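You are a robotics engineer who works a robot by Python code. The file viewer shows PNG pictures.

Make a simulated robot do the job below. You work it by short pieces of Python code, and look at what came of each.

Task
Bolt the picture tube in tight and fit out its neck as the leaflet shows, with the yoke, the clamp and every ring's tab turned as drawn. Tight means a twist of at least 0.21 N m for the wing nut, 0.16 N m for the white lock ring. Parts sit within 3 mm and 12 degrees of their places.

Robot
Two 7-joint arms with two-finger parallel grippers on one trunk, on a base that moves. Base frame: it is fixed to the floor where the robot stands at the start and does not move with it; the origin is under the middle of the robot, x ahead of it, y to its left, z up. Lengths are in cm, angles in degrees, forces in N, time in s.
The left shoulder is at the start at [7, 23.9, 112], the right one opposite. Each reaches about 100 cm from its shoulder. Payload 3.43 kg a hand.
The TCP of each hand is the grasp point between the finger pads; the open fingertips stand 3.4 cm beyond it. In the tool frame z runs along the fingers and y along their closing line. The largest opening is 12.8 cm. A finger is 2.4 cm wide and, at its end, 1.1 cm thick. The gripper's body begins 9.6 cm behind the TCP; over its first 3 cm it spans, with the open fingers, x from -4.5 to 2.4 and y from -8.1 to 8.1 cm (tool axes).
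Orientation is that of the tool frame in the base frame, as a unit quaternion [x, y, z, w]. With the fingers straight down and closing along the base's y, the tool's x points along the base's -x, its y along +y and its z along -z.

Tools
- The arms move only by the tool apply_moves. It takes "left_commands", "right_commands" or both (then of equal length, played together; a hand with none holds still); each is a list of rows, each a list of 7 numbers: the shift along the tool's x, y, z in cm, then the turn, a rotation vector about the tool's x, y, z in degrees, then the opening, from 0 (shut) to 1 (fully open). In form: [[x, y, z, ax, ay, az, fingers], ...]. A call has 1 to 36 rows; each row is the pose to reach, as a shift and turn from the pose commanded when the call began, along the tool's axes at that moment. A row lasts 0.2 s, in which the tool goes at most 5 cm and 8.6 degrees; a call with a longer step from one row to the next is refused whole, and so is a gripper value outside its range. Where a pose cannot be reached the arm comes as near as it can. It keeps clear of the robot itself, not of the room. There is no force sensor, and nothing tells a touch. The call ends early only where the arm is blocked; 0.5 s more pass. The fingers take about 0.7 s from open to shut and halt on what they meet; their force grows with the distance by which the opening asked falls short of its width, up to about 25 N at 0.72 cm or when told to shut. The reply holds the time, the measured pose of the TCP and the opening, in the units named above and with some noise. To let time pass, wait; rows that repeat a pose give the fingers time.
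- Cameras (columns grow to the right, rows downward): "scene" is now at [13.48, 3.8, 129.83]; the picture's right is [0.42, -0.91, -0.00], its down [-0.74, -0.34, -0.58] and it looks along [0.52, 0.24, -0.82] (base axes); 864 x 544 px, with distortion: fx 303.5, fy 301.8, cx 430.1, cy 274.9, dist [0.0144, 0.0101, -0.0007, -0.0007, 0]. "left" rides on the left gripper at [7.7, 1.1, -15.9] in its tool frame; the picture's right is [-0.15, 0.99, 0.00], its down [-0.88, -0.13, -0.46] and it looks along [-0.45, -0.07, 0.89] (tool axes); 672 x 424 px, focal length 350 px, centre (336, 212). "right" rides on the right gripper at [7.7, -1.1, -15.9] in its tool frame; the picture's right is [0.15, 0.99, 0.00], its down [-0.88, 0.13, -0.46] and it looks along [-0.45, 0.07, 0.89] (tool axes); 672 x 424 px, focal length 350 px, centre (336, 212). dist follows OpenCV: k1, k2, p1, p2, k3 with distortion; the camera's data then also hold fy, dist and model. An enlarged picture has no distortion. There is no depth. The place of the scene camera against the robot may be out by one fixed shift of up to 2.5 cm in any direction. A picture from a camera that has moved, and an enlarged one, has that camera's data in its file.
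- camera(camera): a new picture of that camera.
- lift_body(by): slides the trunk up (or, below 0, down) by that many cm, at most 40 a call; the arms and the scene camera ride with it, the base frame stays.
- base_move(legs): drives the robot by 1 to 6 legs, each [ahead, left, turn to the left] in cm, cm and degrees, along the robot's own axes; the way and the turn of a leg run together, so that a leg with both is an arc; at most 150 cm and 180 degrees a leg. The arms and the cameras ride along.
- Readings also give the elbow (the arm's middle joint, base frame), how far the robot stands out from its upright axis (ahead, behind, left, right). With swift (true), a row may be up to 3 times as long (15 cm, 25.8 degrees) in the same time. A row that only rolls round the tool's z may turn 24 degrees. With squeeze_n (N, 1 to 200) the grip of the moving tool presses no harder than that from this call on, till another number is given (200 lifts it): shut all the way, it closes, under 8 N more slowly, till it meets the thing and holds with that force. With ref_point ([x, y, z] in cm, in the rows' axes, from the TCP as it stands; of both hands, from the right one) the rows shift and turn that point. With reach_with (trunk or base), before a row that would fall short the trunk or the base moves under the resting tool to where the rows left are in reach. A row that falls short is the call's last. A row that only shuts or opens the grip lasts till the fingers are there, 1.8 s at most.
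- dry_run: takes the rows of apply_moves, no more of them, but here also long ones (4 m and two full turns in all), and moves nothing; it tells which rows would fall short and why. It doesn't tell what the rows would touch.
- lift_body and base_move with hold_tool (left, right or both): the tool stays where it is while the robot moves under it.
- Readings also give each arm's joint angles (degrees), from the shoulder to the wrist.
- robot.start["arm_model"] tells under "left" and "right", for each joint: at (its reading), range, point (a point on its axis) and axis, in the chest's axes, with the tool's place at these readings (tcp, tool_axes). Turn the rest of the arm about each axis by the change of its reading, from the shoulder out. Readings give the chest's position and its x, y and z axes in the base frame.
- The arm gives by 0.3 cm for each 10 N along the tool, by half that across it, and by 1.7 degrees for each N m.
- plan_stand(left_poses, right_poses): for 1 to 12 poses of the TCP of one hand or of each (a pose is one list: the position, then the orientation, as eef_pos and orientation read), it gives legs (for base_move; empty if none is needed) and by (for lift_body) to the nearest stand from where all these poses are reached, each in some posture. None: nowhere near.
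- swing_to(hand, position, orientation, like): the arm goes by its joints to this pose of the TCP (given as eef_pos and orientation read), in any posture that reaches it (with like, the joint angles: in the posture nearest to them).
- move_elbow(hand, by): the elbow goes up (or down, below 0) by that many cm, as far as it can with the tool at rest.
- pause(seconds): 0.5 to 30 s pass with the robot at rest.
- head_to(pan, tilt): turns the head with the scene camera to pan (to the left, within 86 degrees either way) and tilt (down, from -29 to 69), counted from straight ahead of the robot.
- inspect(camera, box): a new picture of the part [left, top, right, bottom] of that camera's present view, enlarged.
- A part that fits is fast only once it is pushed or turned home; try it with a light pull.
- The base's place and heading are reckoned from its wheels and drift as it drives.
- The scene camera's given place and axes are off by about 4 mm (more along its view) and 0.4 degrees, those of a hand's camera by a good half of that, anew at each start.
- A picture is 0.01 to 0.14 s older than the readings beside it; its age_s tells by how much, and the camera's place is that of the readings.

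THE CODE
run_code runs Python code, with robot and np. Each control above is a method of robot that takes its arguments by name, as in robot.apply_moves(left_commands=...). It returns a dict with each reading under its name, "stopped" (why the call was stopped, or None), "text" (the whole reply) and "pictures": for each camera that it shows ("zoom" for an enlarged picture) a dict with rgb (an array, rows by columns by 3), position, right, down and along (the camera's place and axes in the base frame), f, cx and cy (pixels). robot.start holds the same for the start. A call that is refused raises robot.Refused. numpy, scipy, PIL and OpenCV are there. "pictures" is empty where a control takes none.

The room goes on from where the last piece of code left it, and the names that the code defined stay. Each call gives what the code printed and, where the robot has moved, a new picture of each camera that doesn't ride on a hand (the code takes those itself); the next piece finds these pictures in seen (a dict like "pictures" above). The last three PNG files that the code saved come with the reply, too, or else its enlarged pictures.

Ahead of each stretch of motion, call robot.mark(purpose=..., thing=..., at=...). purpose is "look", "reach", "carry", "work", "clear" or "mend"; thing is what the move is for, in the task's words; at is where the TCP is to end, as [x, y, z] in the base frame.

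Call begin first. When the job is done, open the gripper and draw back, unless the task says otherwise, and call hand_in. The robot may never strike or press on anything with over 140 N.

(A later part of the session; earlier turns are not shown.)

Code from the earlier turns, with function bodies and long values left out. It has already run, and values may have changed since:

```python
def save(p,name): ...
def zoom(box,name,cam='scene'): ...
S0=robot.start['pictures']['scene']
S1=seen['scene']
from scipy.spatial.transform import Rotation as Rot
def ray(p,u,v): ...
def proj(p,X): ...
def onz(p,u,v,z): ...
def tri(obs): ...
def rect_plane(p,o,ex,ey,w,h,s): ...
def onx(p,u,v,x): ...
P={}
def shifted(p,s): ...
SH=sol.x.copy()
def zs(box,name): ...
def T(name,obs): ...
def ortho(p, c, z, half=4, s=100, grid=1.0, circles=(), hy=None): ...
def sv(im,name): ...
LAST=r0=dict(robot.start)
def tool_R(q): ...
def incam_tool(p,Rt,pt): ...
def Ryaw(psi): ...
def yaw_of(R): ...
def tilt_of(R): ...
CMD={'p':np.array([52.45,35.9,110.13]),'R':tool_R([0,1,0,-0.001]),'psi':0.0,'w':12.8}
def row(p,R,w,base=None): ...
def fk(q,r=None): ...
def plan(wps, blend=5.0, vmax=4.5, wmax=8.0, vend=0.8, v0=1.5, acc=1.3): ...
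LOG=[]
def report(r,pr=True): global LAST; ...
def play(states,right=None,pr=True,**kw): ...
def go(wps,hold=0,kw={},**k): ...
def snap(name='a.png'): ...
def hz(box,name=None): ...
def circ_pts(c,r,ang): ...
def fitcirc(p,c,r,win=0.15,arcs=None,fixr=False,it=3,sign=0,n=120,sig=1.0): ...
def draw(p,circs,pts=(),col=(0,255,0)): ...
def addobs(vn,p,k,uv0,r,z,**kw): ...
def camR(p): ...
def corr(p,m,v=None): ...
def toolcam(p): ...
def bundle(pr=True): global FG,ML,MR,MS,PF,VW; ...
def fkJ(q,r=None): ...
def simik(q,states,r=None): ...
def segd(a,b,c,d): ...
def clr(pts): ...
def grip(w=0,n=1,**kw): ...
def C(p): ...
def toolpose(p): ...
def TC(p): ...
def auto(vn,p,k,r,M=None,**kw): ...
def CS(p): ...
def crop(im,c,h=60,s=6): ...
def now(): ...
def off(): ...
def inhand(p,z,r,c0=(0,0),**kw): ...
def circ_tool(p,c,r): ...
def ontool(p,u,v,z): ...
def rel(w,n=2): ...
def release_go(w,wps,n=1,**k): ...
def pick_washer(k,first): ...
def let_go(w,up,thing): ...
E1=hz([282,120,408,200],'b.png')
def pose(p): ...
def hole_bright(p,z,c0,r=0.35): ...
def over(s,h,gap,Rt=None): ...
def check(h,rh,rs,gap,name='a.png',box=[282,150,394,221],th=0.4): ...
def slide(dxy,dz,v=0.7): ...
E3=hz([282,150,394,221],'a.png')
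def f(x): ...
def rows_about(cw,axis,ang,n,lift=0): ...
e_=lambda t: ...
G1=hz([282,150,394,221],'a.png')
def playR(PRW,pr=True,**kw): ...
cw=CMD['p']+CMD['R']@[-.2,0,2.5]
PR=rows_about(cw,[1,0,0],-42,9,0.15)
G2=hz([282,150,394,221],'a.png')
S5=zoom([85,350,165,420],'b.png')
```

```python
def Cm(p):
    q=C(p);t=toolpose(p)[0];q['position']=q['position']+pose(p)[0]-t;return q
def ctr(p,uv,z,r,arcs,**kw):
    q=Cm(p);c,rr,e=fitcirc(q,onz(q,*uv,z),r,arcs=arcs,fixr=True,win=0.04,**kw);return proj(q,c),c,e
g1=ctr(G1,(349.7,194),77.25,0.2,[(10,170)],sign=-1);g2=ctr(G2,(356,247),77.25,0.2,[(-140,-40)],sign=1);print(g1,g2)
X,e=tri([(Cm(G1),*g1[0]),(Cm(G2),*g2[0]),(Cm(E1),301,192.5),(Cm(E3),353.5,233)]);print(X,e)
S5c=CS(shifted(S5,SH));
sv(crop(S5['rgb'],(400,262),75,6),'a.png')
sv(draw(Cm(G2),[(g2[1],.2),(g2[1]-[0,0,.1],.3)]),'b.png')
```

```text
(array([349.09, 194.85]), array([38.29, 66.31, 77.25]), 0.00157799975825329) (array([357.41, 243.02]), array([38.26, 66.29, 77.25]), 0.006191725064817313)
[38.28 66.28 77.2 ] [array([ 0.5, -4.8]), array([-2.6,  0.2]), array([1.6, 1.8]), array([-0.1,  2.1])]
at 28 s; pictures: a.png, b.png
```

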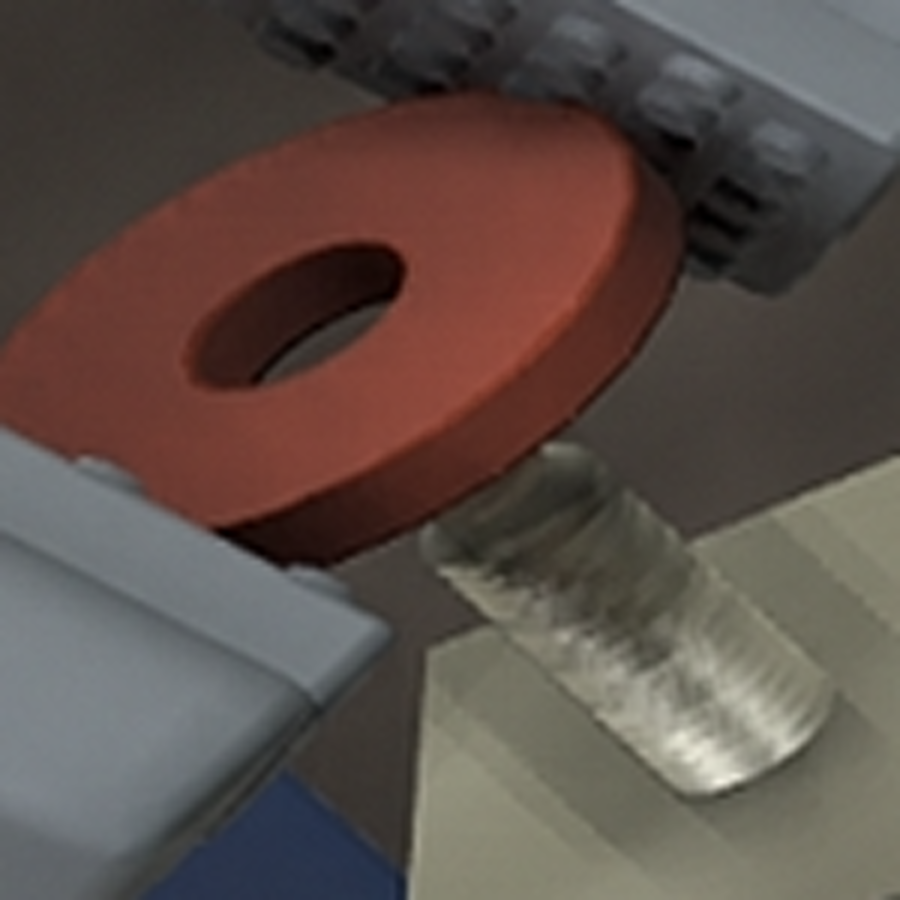

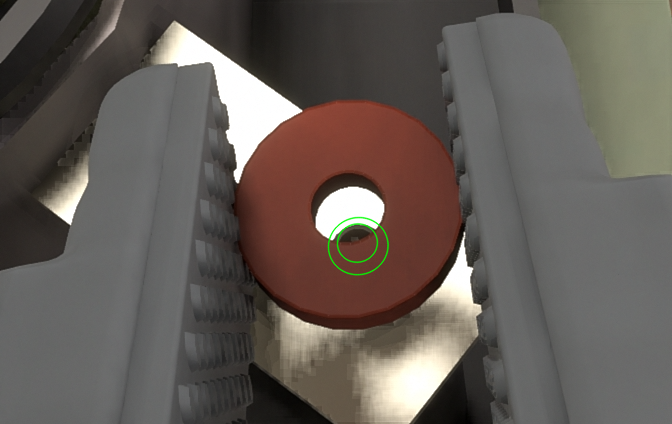

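```python
ZT=77.2;ZPL=75.35
def relpos(q1,uv1a,uv1b,q2,uv2a,uv2b,A):
    # A: point on ray 1a; returns B-A using both cameras, differentially
    d2=np.array(uv2a)-proj(q2,A);d1=np.array(uv1a)-proj(q1,A)
    B,e=tri([(q1,*(np.array(uv1b)-d1)),(q2,*(np.array(uv2b)-d2))]);return B-A,e
A=onz(Cm(G2),357,243,ZT)
print(relpos(Cm(G2),(357,243),(348.2,207.2),S5c,(409.2,270),(374.3,239.3),A))
print(relpos(Cm(G2),(356,244),(348.2,207.2),S5c,(409.2,270),(374.3,239.3),A))
q=Cm(G2)
for z in (78.2,78.4,78.6):
    c,rr,e=fitcirc(q,onz(q,348.2,207.2,z),1.1,win=0.05,arcs=[(-130,-50),(-30,30)]);print(c,rr,c-A)
    c,rr,e=fitcirc(q,onz(q,348.2,207.2,z),0.36,win=0.03);print(c,rr,c-A)
```

```text
(array([-0.01,  0.07,  1.34]), [array([-0.9, -0.1]), array([-0.7,  0.3])])
(array([-0.02,  0.06,  1.35]), [array([-1.3, -0.2]), array([-0.8,  0.4])])
[38.25 66.26 78.2 ] 1.1121369405408315 [-0.01 -0.02  1.  ]
[38.27 66.24 78.2 ] 0.3490172623127294 [ 0.   -0.04  1.  ]
[38.25 66.33 78.4 ] 1.1004324945005584 [-0.02  0.05  1.2 ]
[38.26 66.31 78.4 ] 0.3453045614239018 [-0.    0.03  1.2 ]
[38.24 66.4  78.6 ] 1.0890901860659892 [-0.02  0.12  1.4 ]
[38.25 66.37 78.6 ] 0.34160985045053277 [-0.01  0.1   1.4 ]
at 28 s; pictures: none, as the robot has not moved
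```

```python
def shiftR(d,n=2,w=None,**kw):
    p0=CMD['p'].copy();w=CMD['w'] if w is None else w
    return playR([(p0+np.array(d)*(i+1)/n,CMD['R'],w) for i in range(n)],**kw)
shiftR([0.015,-0.06,-0.75],2)
G3=hz([282,150,394,221]);S6=zoom([85,350,165,420],'b.png');print(pose(G3)[0])
q=Cm(G3);wc=onz(q,348.2,207.2,77.75)
sv(np.hstack([crop(draw(q,[(wc-[0,0,.55],.2),(wc-[0,0,.65],.3)]),(350,212),60,4),crop(G3['rgb'],(350,212),60,4)]),'a.png');sv(crop(S6['rgb'],(410,270),75,6),'b.png')
```

```text
t=28.3 pos=[38.29 67.58 79.33] err=[-0.12 -0.11 -0.23] psi=90.0 dyaw=0.09 tilt=[ -0.05 -38.22] w=2.08 j=[88.7, 87.5, -116.2, 63.7, -40.3, 87.8, -125.5] elbow=[11.57, 66.56, 110.35] chestz=111.85 
[38.36 67.61 79.38]
at 28 s; pictures: scene, a.png, b.png
```

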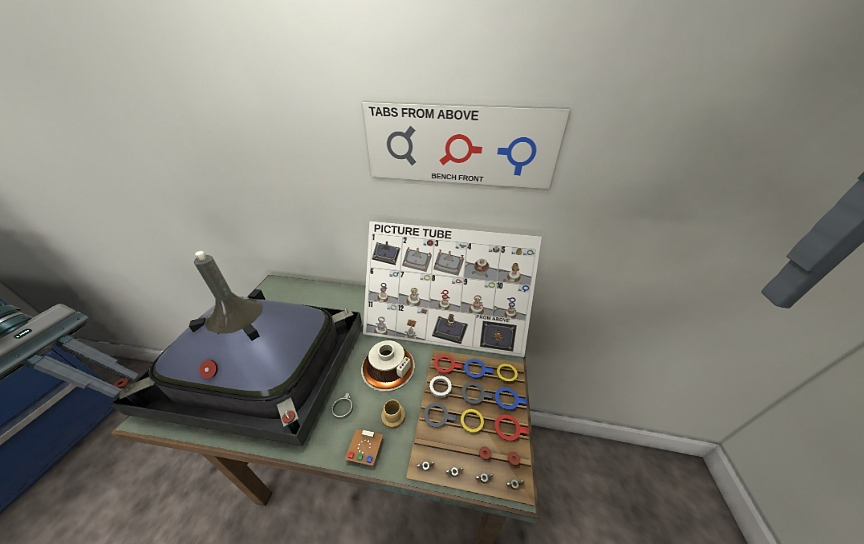

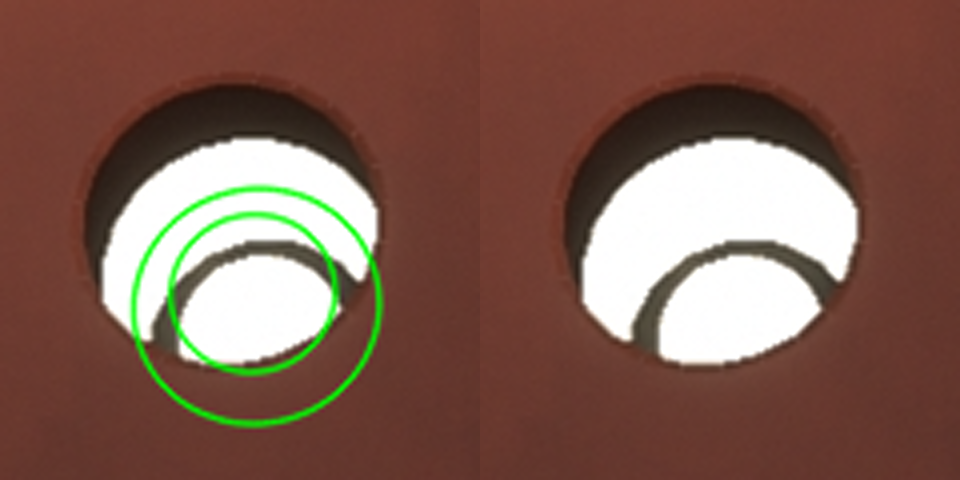

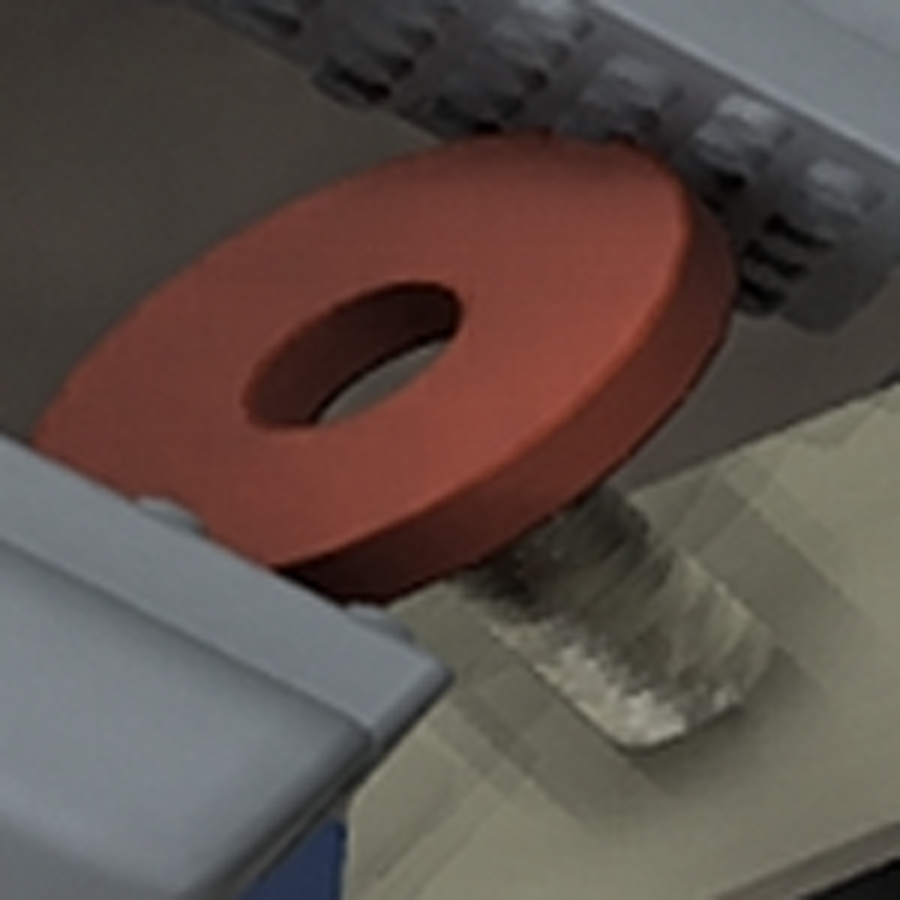

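```python
S6c=CS(shifted(S6,SH))
A=onz(Cm(G3),354.5,236,ZT)
print(relpos(Cm(G3),(354.5,236),(348.2,207.2),S6c,(409.2,270),(393.8,254.3),A))
for l in LOG: print(l[0],l[1],l[3]-l[1])
```

```text
(array([-0.  , -0.06,  0.71]), [array([-0.4, -0. ]), array([-0.1,  0.2])])
5.4 [40.7  5.9 77. ] [0.03 0.08 0.32]
7.4 [41.06  6.14 72.2 ] [-0.02  0.05 -0.07]
10.8 [38.5 32.6 84.5] [-0.3  -0.14 -0.18]
11.9 [38.51 32.5  80.78] [-0.2  -0.21 -0.05]
12.8 [38.4  32.5  78.98] [-0.14  0.02 -0.05]
13.4 [38.4  32.5  78.98] [-0.17  0.   -0.03]
17.5 [40.95  1.38 72.2 ] [-0.19 -0.18 -0.18]
22.0 [38.35 66.3  84.5 ] [-0.06 -0.15 -0.26]
23.1 [38.35 66.03 80.87] [-0.1  -0.11 -0.28]
24.0 [38.39 66.03 79.17] [-0.05 -0.08  0.14]
24.9 [38.39 66.03 80.67] [-0.13 -0.06 -0.27]
27.5 [38.39 67.75 80.31] [-0.1   0.07 -0.22]
28.3 [38.41 67.69 79.56] [-0.12 -0.11 -0.23]
at 28 s; pictures: none, as the robot has not moved
```

```python
p0=CMD['p'].copy()
playR([(p0+d,CMD['R'],0) for d in ([0,.05,-.1],[0,.05,-.3],[0,.05,-.55],[0,.05,-.85])])
G4=hz([282,150,394,221],'a.png');S7=zoom([85,350,165,420]);print(pose(G4)[0]);sv(crop(S7['rgb'],(410,270),75,6),'b.png')
```

```text
t=29.5 pos=[38.35 67.65 78.66] err=[-0.06 -0.09 -0.05] psi=90.0 dyaw=0.09 tilt=[  0.03 -38.16] w=2.08 j=[87.5, 87.0, -116.6, 63.2, -39.5, 86.8, -126.7] elbow=[12.18, 66.72, 110.35] chestz=111.86 
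Traceback (most recent call last):
  File "code43", line 4, in <module>
    G4=hz([282,150,394,221],'a.png');S7=zoom([85,350,165,420]);print(pose(G4)[0]);sv(crop(S7['rgb'],(410,270),75,6),'b.png')
                                        ~~~~^^^^^^^^^^^^^^^^^^
TypeError: zoom() missing 1 required positional argument: 'name'
at 30 s; pictures: scene, a.png
```

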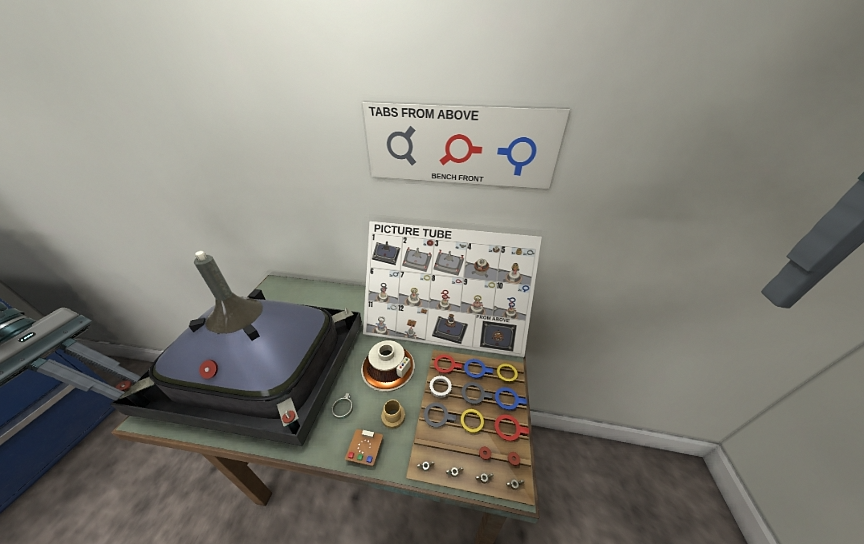

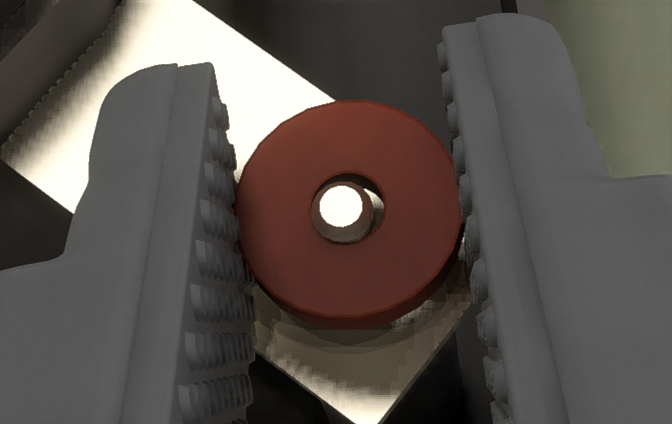

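```python
def zoom(box,name=None,cam='scene'):
    p=robot.inspect(camera=cam,box=box)['pictures']['zoom']
    if name: save(p,name)
    return p
robot.mark(purpose='clear',thing='washer on the front left stud',at=list(CMD['p']))
playR([(CMD['p']+[0,0,-.1],CMD['R'],0),(CMD['p']+[0,0,-.1],CMD['R'],3.1)])
G5=hz([282,150,394,221],'a.png');S7=zoom([85,350,165,420],'b.png')
```

```text
t=30.2 pos=[38.32 67.64 78.65] err=[-0.09 -0.1   0.04] psi=90.0 dyaw=0.09 tilt=[  0.1  -38.22] w=3.1 j=[87.3, 86.8, -116.7, 62.9, -39.2, 86.9, -126.8] elbow=[12.0, 66.61, 109.99] chestz=111.86
at 30 s; pictures: scene, a.png, b.png
```

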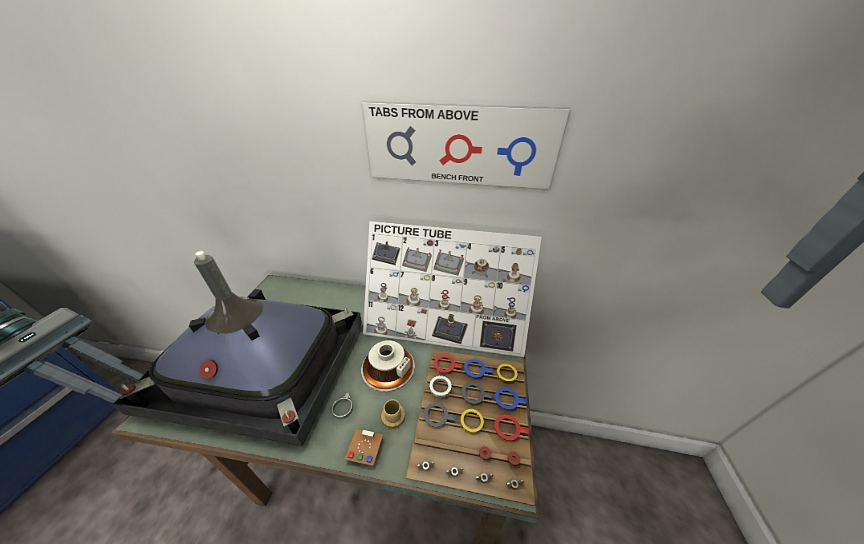

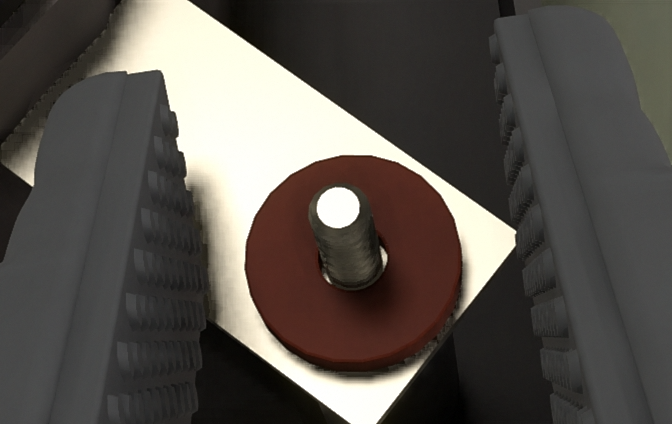

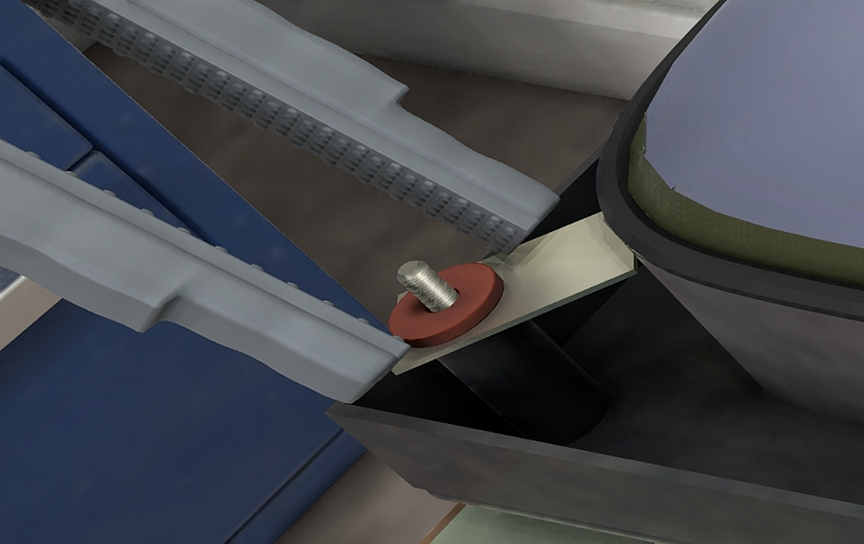

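```python
x,y=40.81+0.14,-4.14+0.1
robot.mark(purpose='reach',thing='third washer',at=[x,y,72.2])
st=list(plan([(CMD['p']+[0,0.5,7],90,3.1),([38.3,56,89],90,3.1),([38.5,42,89],90,3.1),([41,20,85],90,3.1),([x,y,78],90,3.1),([x,y,72.38],90,3.1,2.0)],blend=4,vend=0.5))
st+=[st[-1],np.r_[st[-1][:4],0]];print(len(st))
PRW=[]
for i,s in enumerate(st):
    a=-42*(1-e_(np.clip((i-0.5)/10,0,1)))
    PRW.append((s[:3],Rot.from_euler('x',a,degrees=True).as_matrix()@Ryaw(90),s[4]))
playR(PRW,squeeze_n=25)
F0=hz([282,150,394,221],'a.png');print(pose(F0)[0])
F1=hz([280,60,420,150],'b.png')
```

```text
24
t=36.5 pos=[40.94 -4.08 72.12] err=[-0.01 -0.04 -0.26] psi=90.0 dyaw=0.16 tilt=[0.32 0.32] w=2.11 j=[82.0, 8.7, -109.0, 116.4, -106.9, 76.0, 21.3] elbow=[48.96, 27.04, 105.34] chestz=112.04 
[41.01 -4.1  72.16]
at 36 s; pictures: scene, a.png, b.png
```

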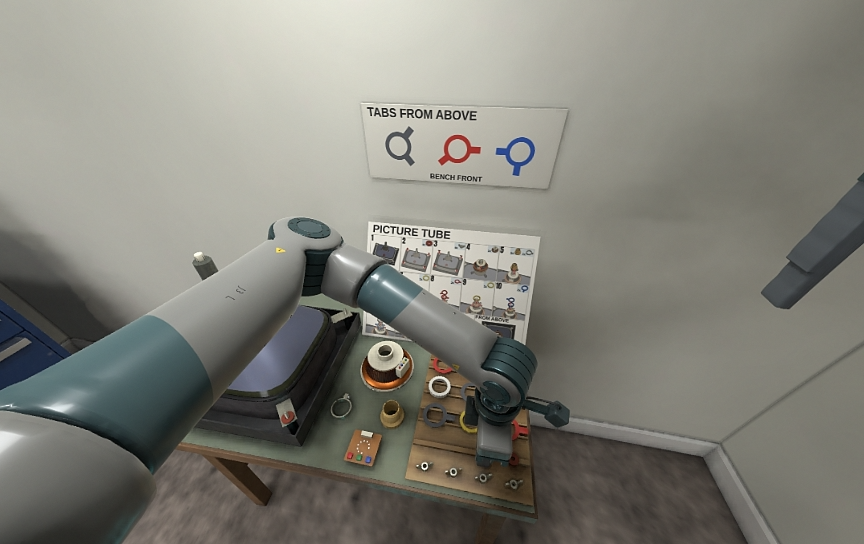

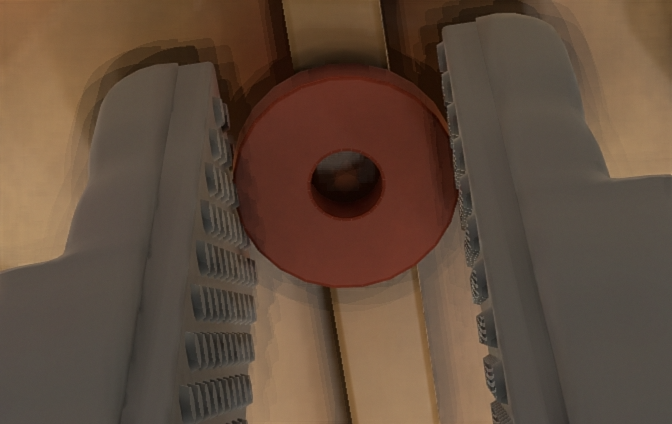

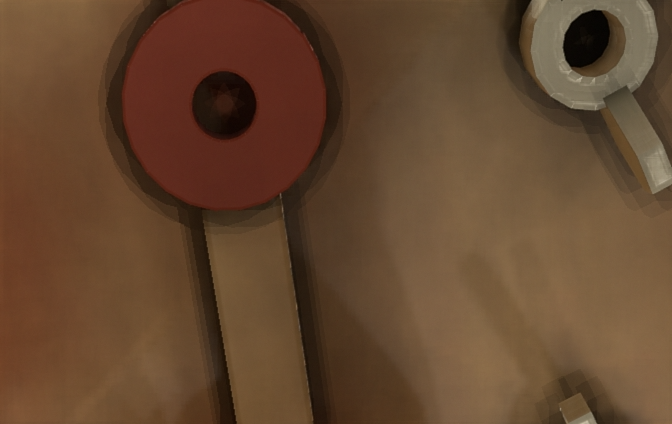

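```python
zw3=pose(F0)[0][2]-69.42;print(zw3)
robot.mark(purpose='carry',thing='washer onto the rear left stud',at=[65.7,66.3,79])
go([(CMD['p']+[0,0,8],90,0),([41,20,86],90,0),([38.5,42,89],90,0),([39,66,89],90,0),([58,67,87],90,0),([65.75,66.4,84.6],90,0)],blend=9)
snap('a.png');J1=hz([282,120,408,200],'b.png');print(pose(J1)[0])
```

```text
2.7442236677998295
t=42.7 pos=[65.56 66.15 84.38] err=[-0.19 -0.25 -0.22] psi=90.0 dyaw=0.16 tilt=[0.16 0.16] w=2.11 j=[94.9, 57.6, -107.7, 51.2, -79.4, 80.9, -97.5] elbow=[32.61, 58.25, 112.95] chestz=111.54 
[65.62 66.15 84.4 ]
at 43 s; pictures: scene, a.png, b.png
```

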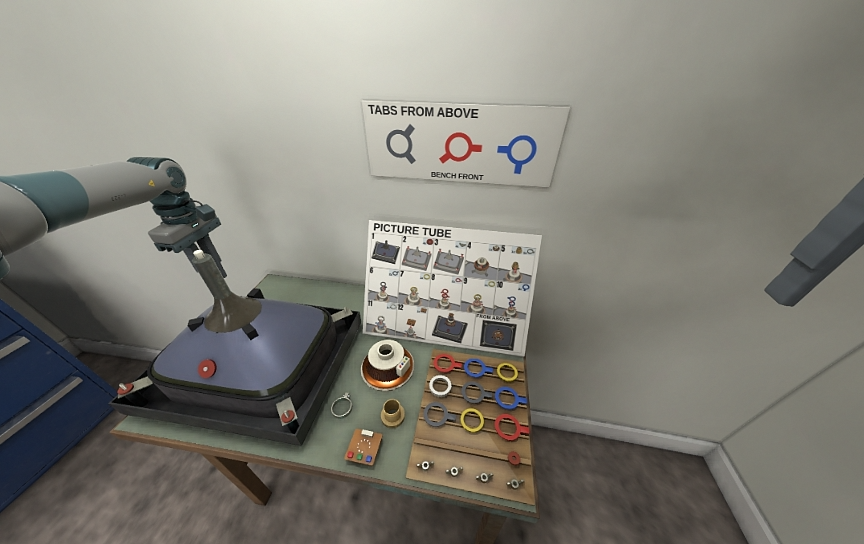

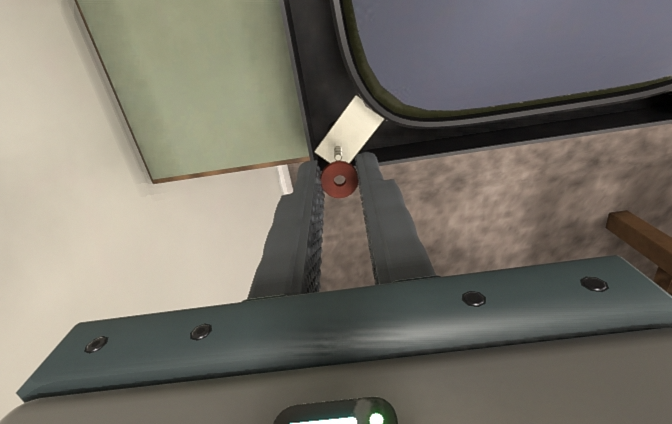

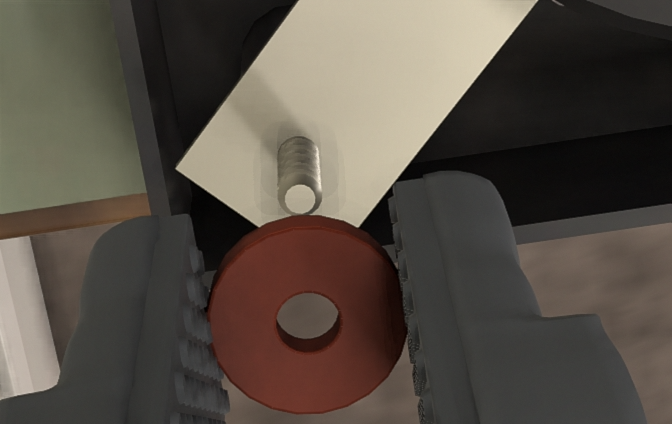

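```python
hw=inhand(J1,zw3,0.35,c0=ontool(J1,308,322,zw3)[:2],win=0.04,fixr=True);print(hw)
t,Rt=pose(J1);z=t[2]-ZT;s=inhand(J1,z,0.2,c0=ontool(J1,300,199,z)[:2],win=0.04);print(s);s=s[0];P['BL']=t+Rt@s;print(P['BL'])
hb=hw[0]+[0,0,0.4]
go([(over(s,hb,0.22),90,0)],vmax=1.6,vend=0.3)
J2=check(hb,.35,.3,.22);print(pose(J2)[0],pose(J2)[0][2]-ZT-hb[2])
```

```text
(array([-0.05,  0.01,  2.74]), 0.35, 0.0019111066060364112)
(array([-0.13, -0.03,  7.2 ]), np.float64(0.19760254849985626), 0.001638592496141636)
[65.66 66.3  77.2 ]
t=43.7 pos=[65.74 66.24 80.74] err=[-0.05 -0.24 -0.02] psi=90.0 dyaw=0.16 tilt=[0.16 0.16] w=2.11 j=[90.7, 56.7, -107.2, 49.3, -78.8, 77.5, -98.6] elbow=[33.06, 58.12, 111.19] chestz=111.54 
[65.73 66.33 80.73] 0.38485836326923684
at 44 s; pictures: scene, a.png
```

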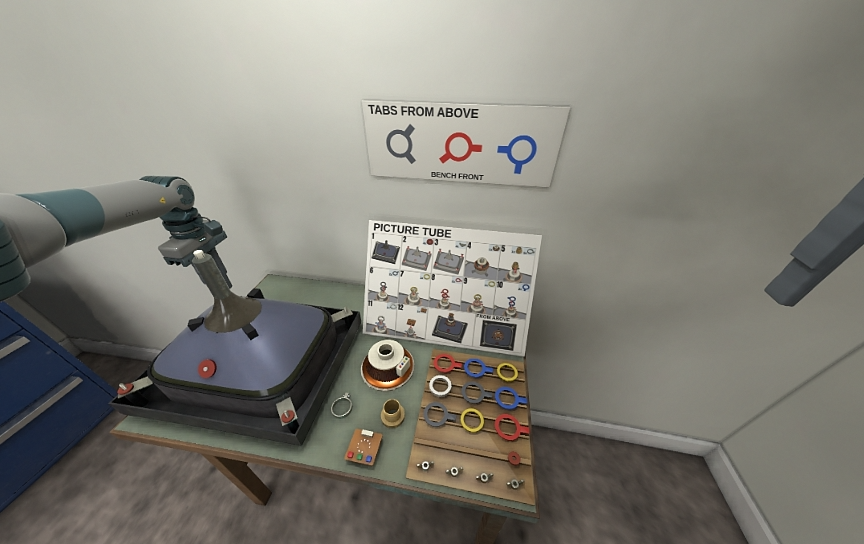

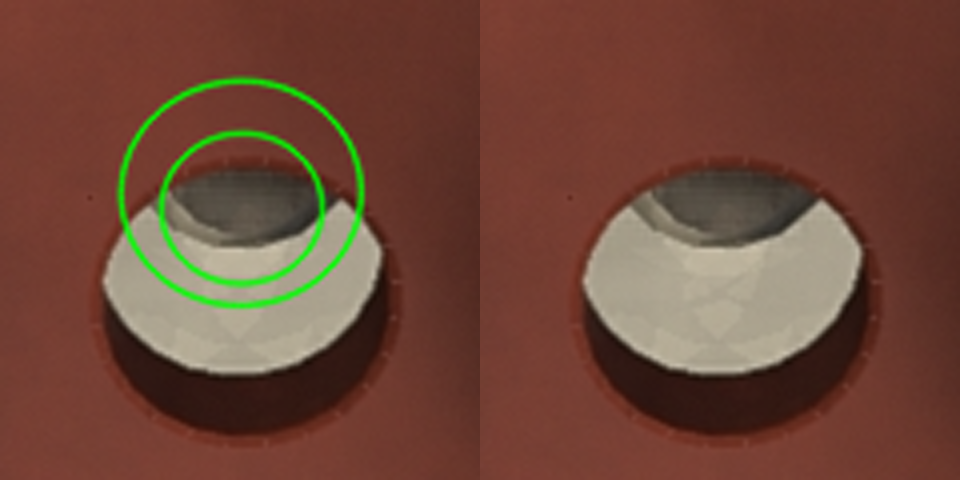

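```python
def nudge(dxy,dz,n=2):
    p0=CMD['p'].copy();d=CMD['R']@[dxy[0],dxy[1],0]
    return play([np.r_[p0+d+[0,0,-dz*(i+1)/n],CMD['psi'],CMD['w']] for i in range(n)])
nudge([0.07,0.005],0.42,2)
g=pose(hz([282,150,394,221]))[0][2]-ZT-hb[2];J3=check(hb,.35,.3,g);print(pose(J3)[0],g)
```

```text
t=44.4 pos=[65.79 66.22 80.13] err=[ 0.01 -0.19 -0.21] psi=90.0 dyaw=0.00 tilt=[0.08 0.08] w=2.11 j=[90.2, 56.6, -107.1, 49.0, -78.7, 77.1, -98.7] elbow=[33.22, 58.16, 110.62] chestz=111.54 
[65.86 66.24 80.16] -0.18360694001324296
at 44 s; pictures: scene, a.png
```

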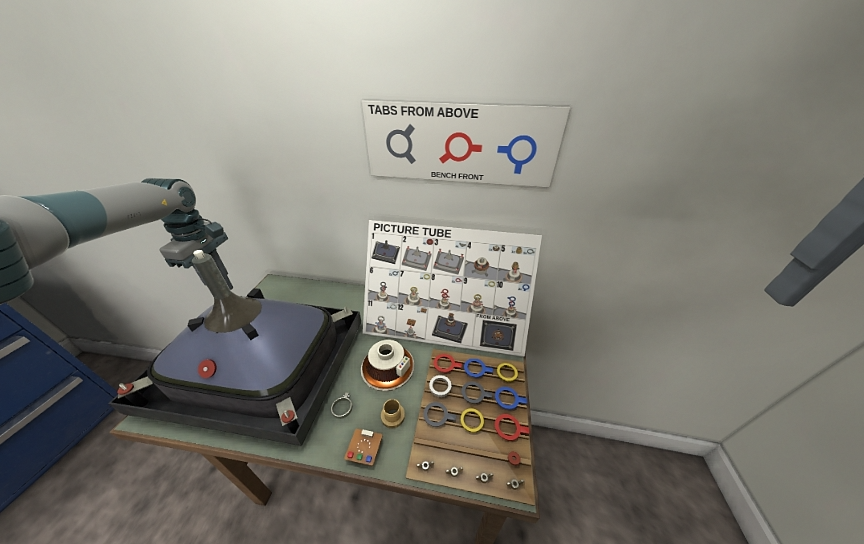

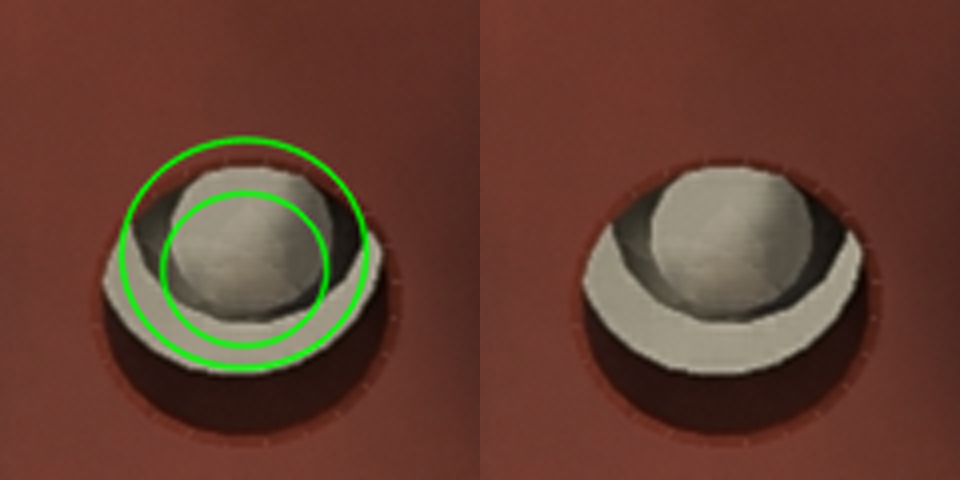

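```python
nudge([0.02,0.01],0.6,3)
J4=hz([282,150,394,221],'a.png');print(pose(J4)[0])
```

```text
t=45.3 pos=[65.63 66.48 79.58] err=[-0.14  0.09 -0.16] psi=90.0 dyaw=0.00 tilt=[ 0.08 -0.08] w=2.11 j=[89.4, 56.3, -106.9, 48.4, -78.5, 76.6, -99.1] elbow=[33.03, 57.93, 110.48] chestz=111.54 
[65.69 66.39 79.59]
at 45 s; pictures: scene, a.png
```

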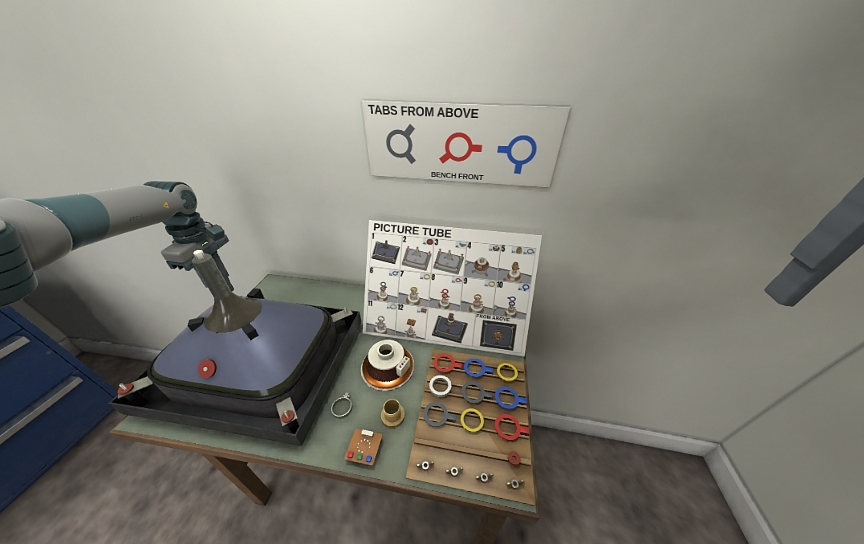

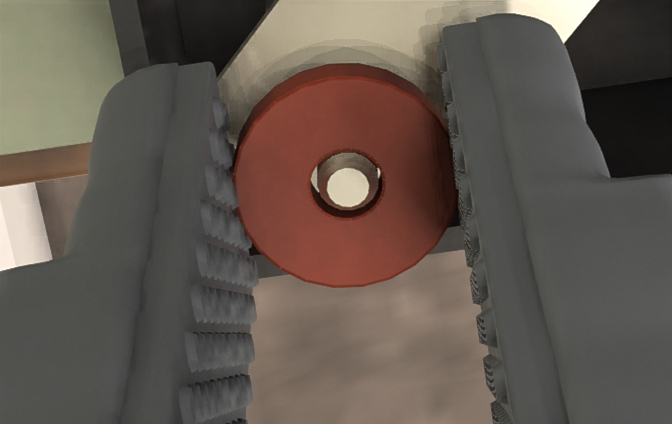

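```python
p0=CMD['p'].copy()
play([np.r_[p0+[0,0,-.35],90,0],np.r_[p0+[0,0,-.7],90,0],np.r_[p0+[0,0,-.7],90,3.1]])
J5=hz([282,150,394,221],'a.png')
x,y=40.79+0.12,-9.44+0.1
robot.mark(purpose='reach',thing='fourth washer',at=[x,y,72.2])
st=list(plan([(CMD['p']+[0,0,7],90,3.1),([56,67,88],90,3.1),([39,66,89],90,3.1),([38.5,42,89],90,3.1),([41,18,85],90,3.1),([x,y,78],90,3.1),([x,y,72.38],90,3.1,2.0)],blend=8,vend=0.5))
st+=[st[-1],np.r_[st[-1][:4],0]];print(len(st))
play(st)
K0=hz([282,150,394,221],'b.png');print(pose(K0)[0]);K0f=snap('c.png')
K0n=hz([360,140,472,211])
```

```text
t=46.1 pos=[65.65 66.27 78.91] err=[-0.12 -0.12 -0.13] psi=90.0 dyaw=0.00 tilt=[ 0.08 -0.08] w=3.1 j=[88.8, 56.3, -106.9, 48.5, -78.5, 76.1, -99.0] elbow=[33.11, 57.73, 110.22] chestz=111.54 
30
t=53.5 pos=[40.97 -9.65 72.38] err=[ 0.06 -0.31  0.  ] psi=90.0 dyaw=0.00 tilt=[0.   0.16] w=2.09 j=[83.0, 1.3, -108.5, 109.6, -103.2, 75.1, 21.3] elbow=[49.57, 21.64, 105.63] chestz=111.79 
[41.07 -9.62 72.37]
at 53 s; pictures: scene, a.png, b.png, c.png
```

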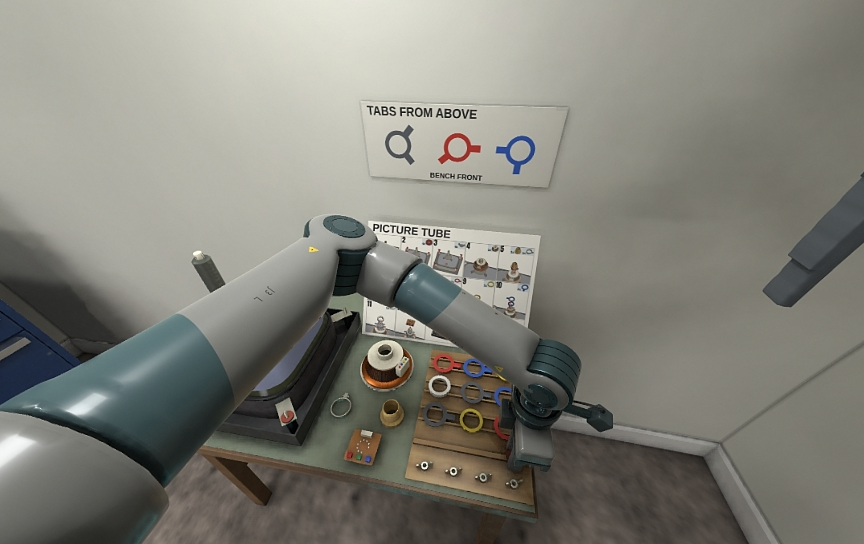

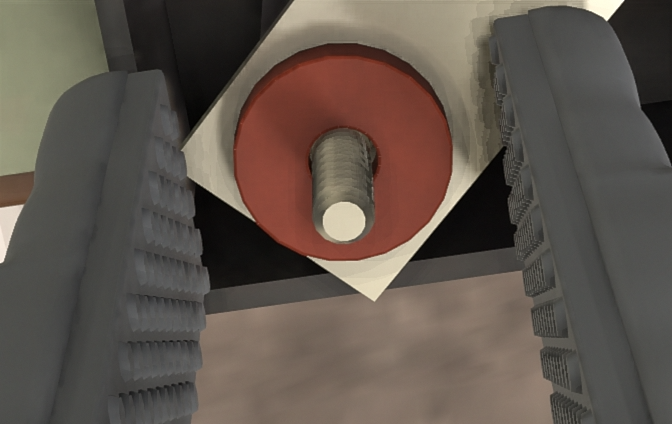

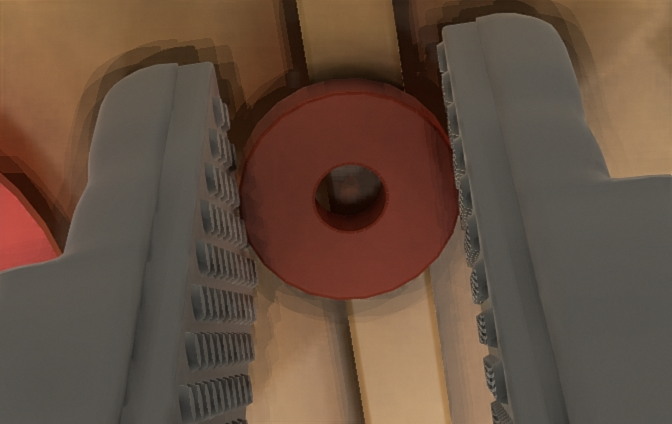

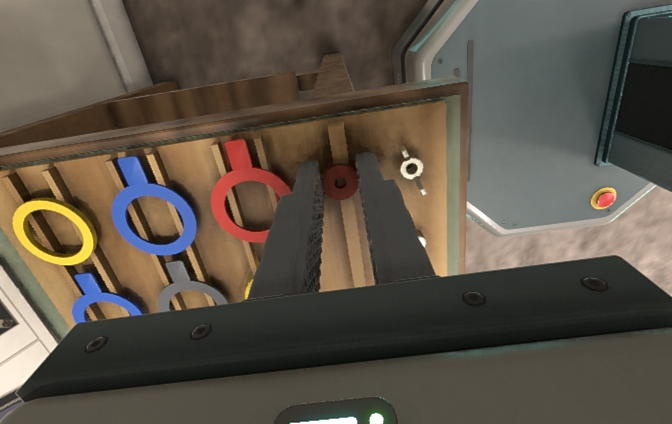

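```python
NK=np.array([52.1,49.3,101.0])
wp=[(CMD['p']+[0,0,8],90,0),([60,22,88],90,0),([65.85,32.6,84.6],90,0)]
o=simik(LAST['left_joint angles'],plan(wp+[([65.85,32.6,78.6],90,0)],blend=8))
for q,pts in o[::2]+[o[-1]]: print(q,pts[3],pts[4],round(clr(pts),1))
```

```text
[  84.69    2.14 -107.08  110.9  -101.44   75.77   20.98] [ 49.55  22.12 106.98] [ 48.86  11.38 103.71] 27.9
[  90.5     6.46 -102.49  114.69  -94.84   78.36   18.66] [ 49.83  25.28 111.58] [ 49.55  14.3  109.14] 26.3
[  92.84   17.55 -102.37  116.36  -92.7    78.33    8.79] [ 48.69  33.5  113.31] [ 50.3   22.61 110.99] 20.3
[  94.93   27.61 -102.34  114.81  -90.2    78.9    -3.26] [ 46.25  40.64 114.65] [ 50.11  30.28 112.56] 17.2
[  96.69   35.88 -102.25  110.11  -87.65   80.21  -16.56] [ 43.31  46.14 115.55] [ 49.46  36.88 113.85] 16.7
[  97.36   41.93 -102.35  102.41  -86.11   81.49  -30.41] [ 40.71  49.87 115.64] [ 48.92  42.3  114.27] 15.3
[  95.35   45.47 -103.06   92.16  -86.43   80.55  -44.04] [ 39.14  51.93 114.26] [ 48.88  46.53 112.69] 12.3
[  90.74   45.38 -104.33   87.28  -88.66   76.15  -48.34] [ 39.25  51.9  111.59] [ 49.24  47.37 109.09] 8.4
[  89.55   45.1  -104.66   86.77  -89.32   74.94  -48.4 ] [ 39.37  51.74 110.9 ] [ 49.32  47.27 108.14] 7.5
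at 53 s; pictures: none, as the robot has not moved
```

```python
zw4=pose(K0)[0][2]-69.42;print(zw4)
robot.mark(purpose='carry',thing='washer onto the rear right stud',at=[65.75,32.5,79])
go(wp,blend=8)
r=robot.move_elbow(hand='left',by=7);report(r);print(r['text'].split('\n')[0:3],clr(fkJ(r['left_joint angles'])[3]))
snap('a.png');M1=hz([282,120,408,200],'b.png');print(pose(M1)[0])
```

```text
2.9517669299358005
t=57.3 pos=[65.78 32.49 84.44] err=[-0.07 -0.11 -0.16] psi=90.0 dyaw=0.00 tilt=[0.16 0.  ] w=2.09 j=[95.7, 46.3, -104.2, 89.9, -86.2, 79.8, -47.0] elbow=[38.85, 52.72, 113.77] chestz=111.5 
t=58.5 pos=[65.72 32.43 84.53] err=[-0.13 -0.17 -0.07] psi=90.0 dyaw=0.00 tilt=[0.16 0.  ] w=2.09 j=[108.6, 41.9, -125.9, 90.0, -75.3, 67.3, -49.1] elbow=[39.47, 50.6, 120.46] chestz=111.45 
['clock: 58.5', 'left_eef_pos: [65.72, 32.43, 84.53]', 'left_orientation: [0.707, -0.707, 0.001, -0.001]'] 15.44873809775019
[65.82 32.46 84.51]
at 59 s; pictures: scene, a.png, b.png
```

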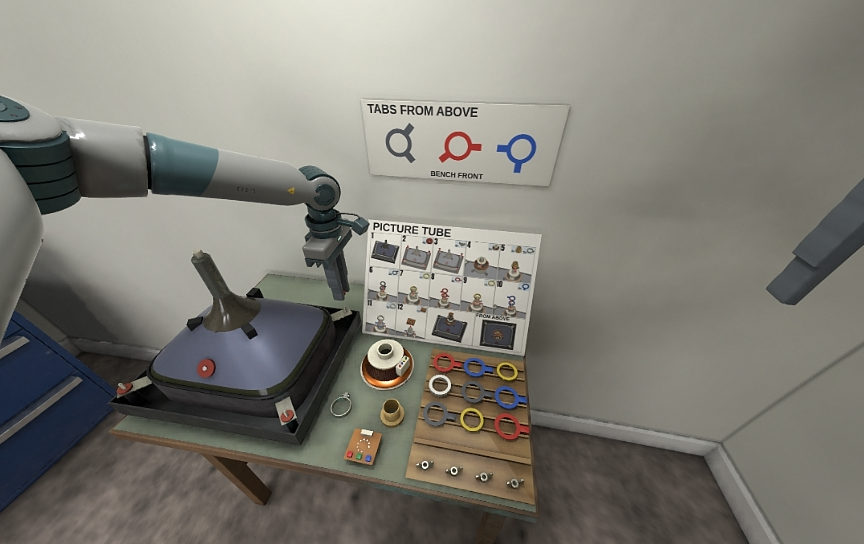

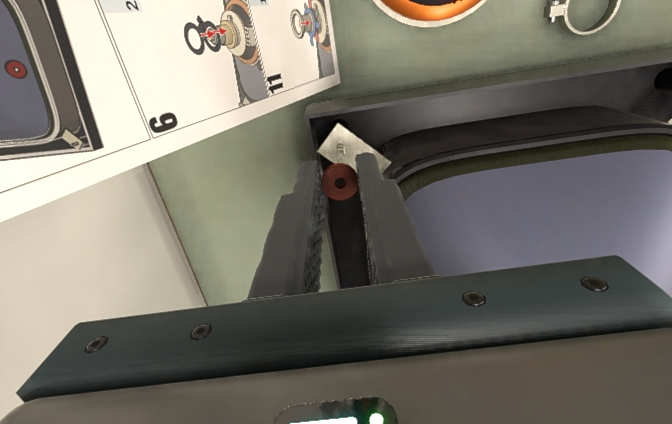

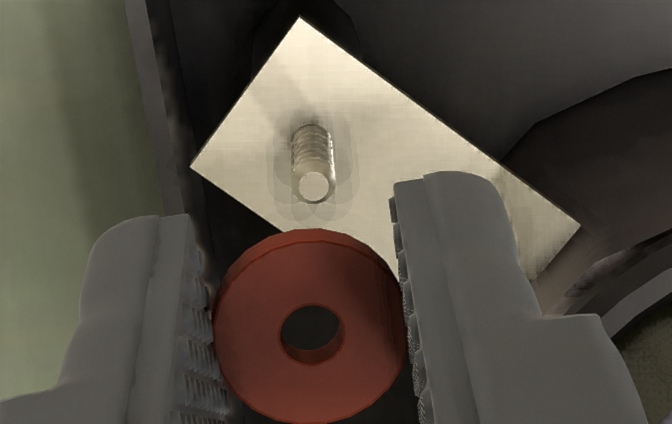

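```python
ZT=77.1
hw=inhand(M1,zw4,0.35,c0=ontool(M1,312,334,zw4)[:2],win=0.04,fixr=True);print(hw,inhand(M1,zw4,1.1,c0=hw[0][:2],win=0.04))
t,Rt=pose(M1);z=t[2]-ZT;s=inhand(M1,z,0.2,c0=ontool(M1,313,186,z)[:2],win=0.03);print(s);s=s[0];P['BR']=t+Rt@s;print(P['BR'])
hb=hw[0]+[0,0,0.4]
go([(over(s,hb,0.15),90,0)],vmax=1.6,vend=0.3)
M2=check(hb,.35,.3,.15);print(pose(M2)[0],pose(M2)[0][2]-ZT-hb[2],clr(fkJ(LAST['left_joint angles'])[3]))
```

```text
(array([-0.29,  0.02,  2.95]), 0.35, 0.004754869885976731) (array([-0.28,  0.  ,  2.95]), np.float64(1.095000493729054), 0.013424131732478584)
(array([-0.05,  0.16,  7.41]), np.float64(0.1977419986883977), 0.001898967850544192)
[65.66 32.54 77.1 ]
t=59.6 pos=[65.56 32.09 80.74] err=[-0.14 -0.28  0.05] psi=90.0 dyaw=0.00 tilt=[0.08 0.08] w=2.09 j=[103.6, 42.2, -123.4, 89.8, -79.2, 66.1, -47.5] elbow=[39.9, 50.37, 117.42] chestz=111.3 
[65.61 32.14 80.7 ] 0.24647934353612877 12.484691430214587
at 60 s; pictures: scene, a.png
```

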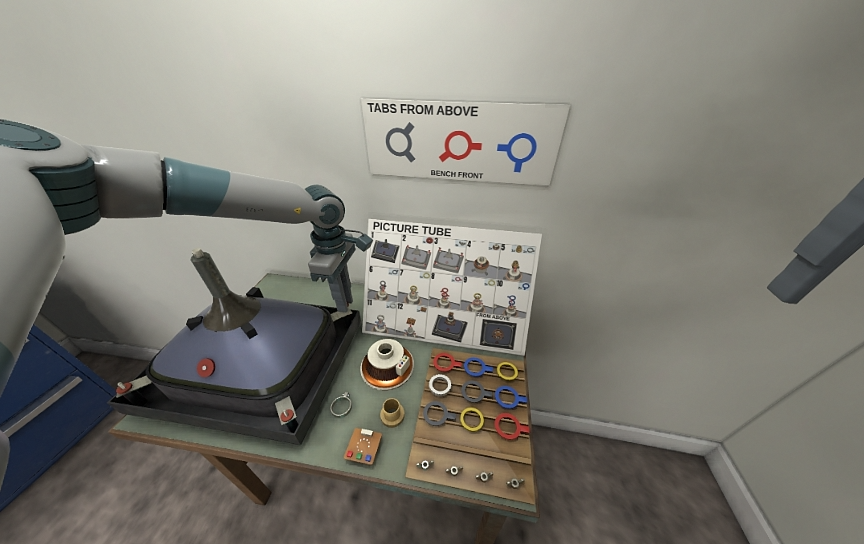

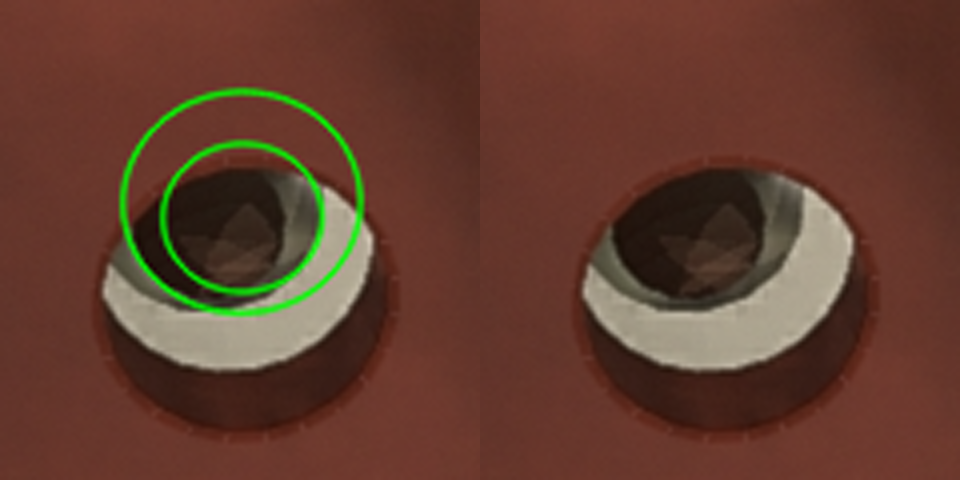

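```python
nudge([-0.03,-0.085],0.25,2)
M3=check(hb,.35,.3,-0.05);print(pose(M3)[0],pose(M3)[0][2]-ZT-hb[2])
```

```text
t=60.3 pos=[65.65 32.29 80.37] err=[-0.14 -0.11 -0.07] psi=90.0 dyaw=0.00 tilt=[0.16 0.  ] w=2.09 j=[103.3, 42.2, -123.4, 89.5, -79.3, 65.9, -47.7] elbow=[39.81, 50.82, 117.29] chestz=111.3 
[65.72 32.28 80.44] -0.010203527410334257
at 60 s; pictures: scene, a.png
```

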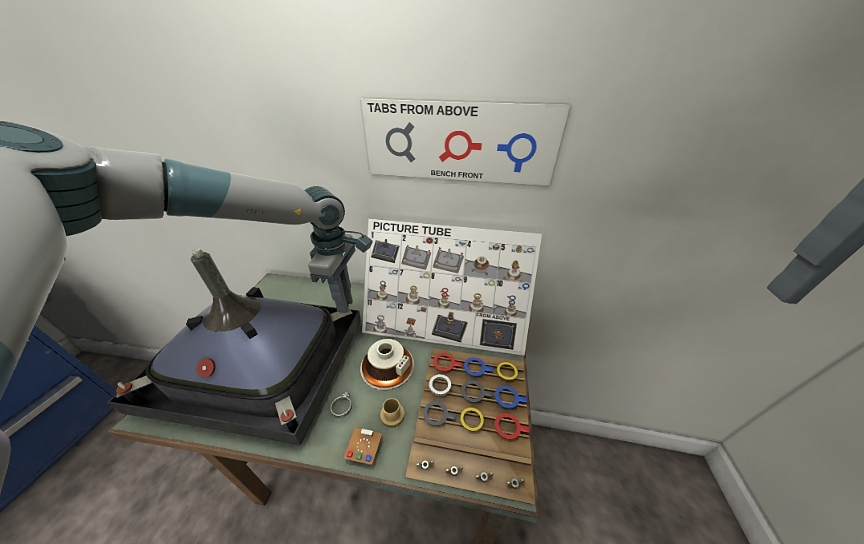

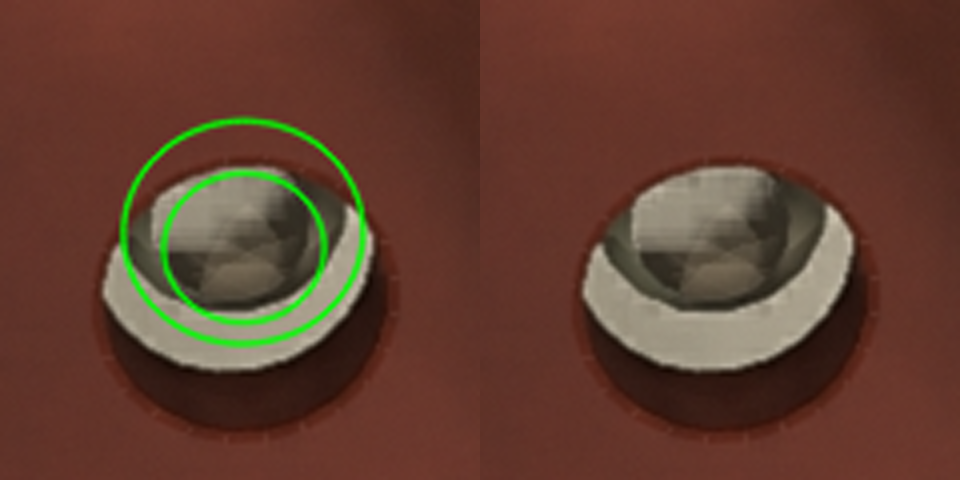

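```python
nudge([0.015,-0.02],0.7,3)
M4=hz([282,150,394,221],'a.png');print(pose(M4)[0])
# wing nut geometry from the close views at the tray
def show(p,c,h=150,s=3): return crop(p['rgb'],c,h,s)
sv(K0n['rgb'],'b.png')
```

```text
t=61.2 pos=[65.65 32.32 79.76] err=[-0.16 -0.06  0.02] psi=90.0 dyaw=0.00 tilt=[0.16 0.  ] w=2.09 j=[102.6, 42.1, -123.5, 89.3, -79.6, 65.4, -47.7] elbow=[40.27, 50.5, 116.81] chestz=111.3 
[65.66 32.27 79.78]
at 61 s; pictures: scene, a.png, b.png
```

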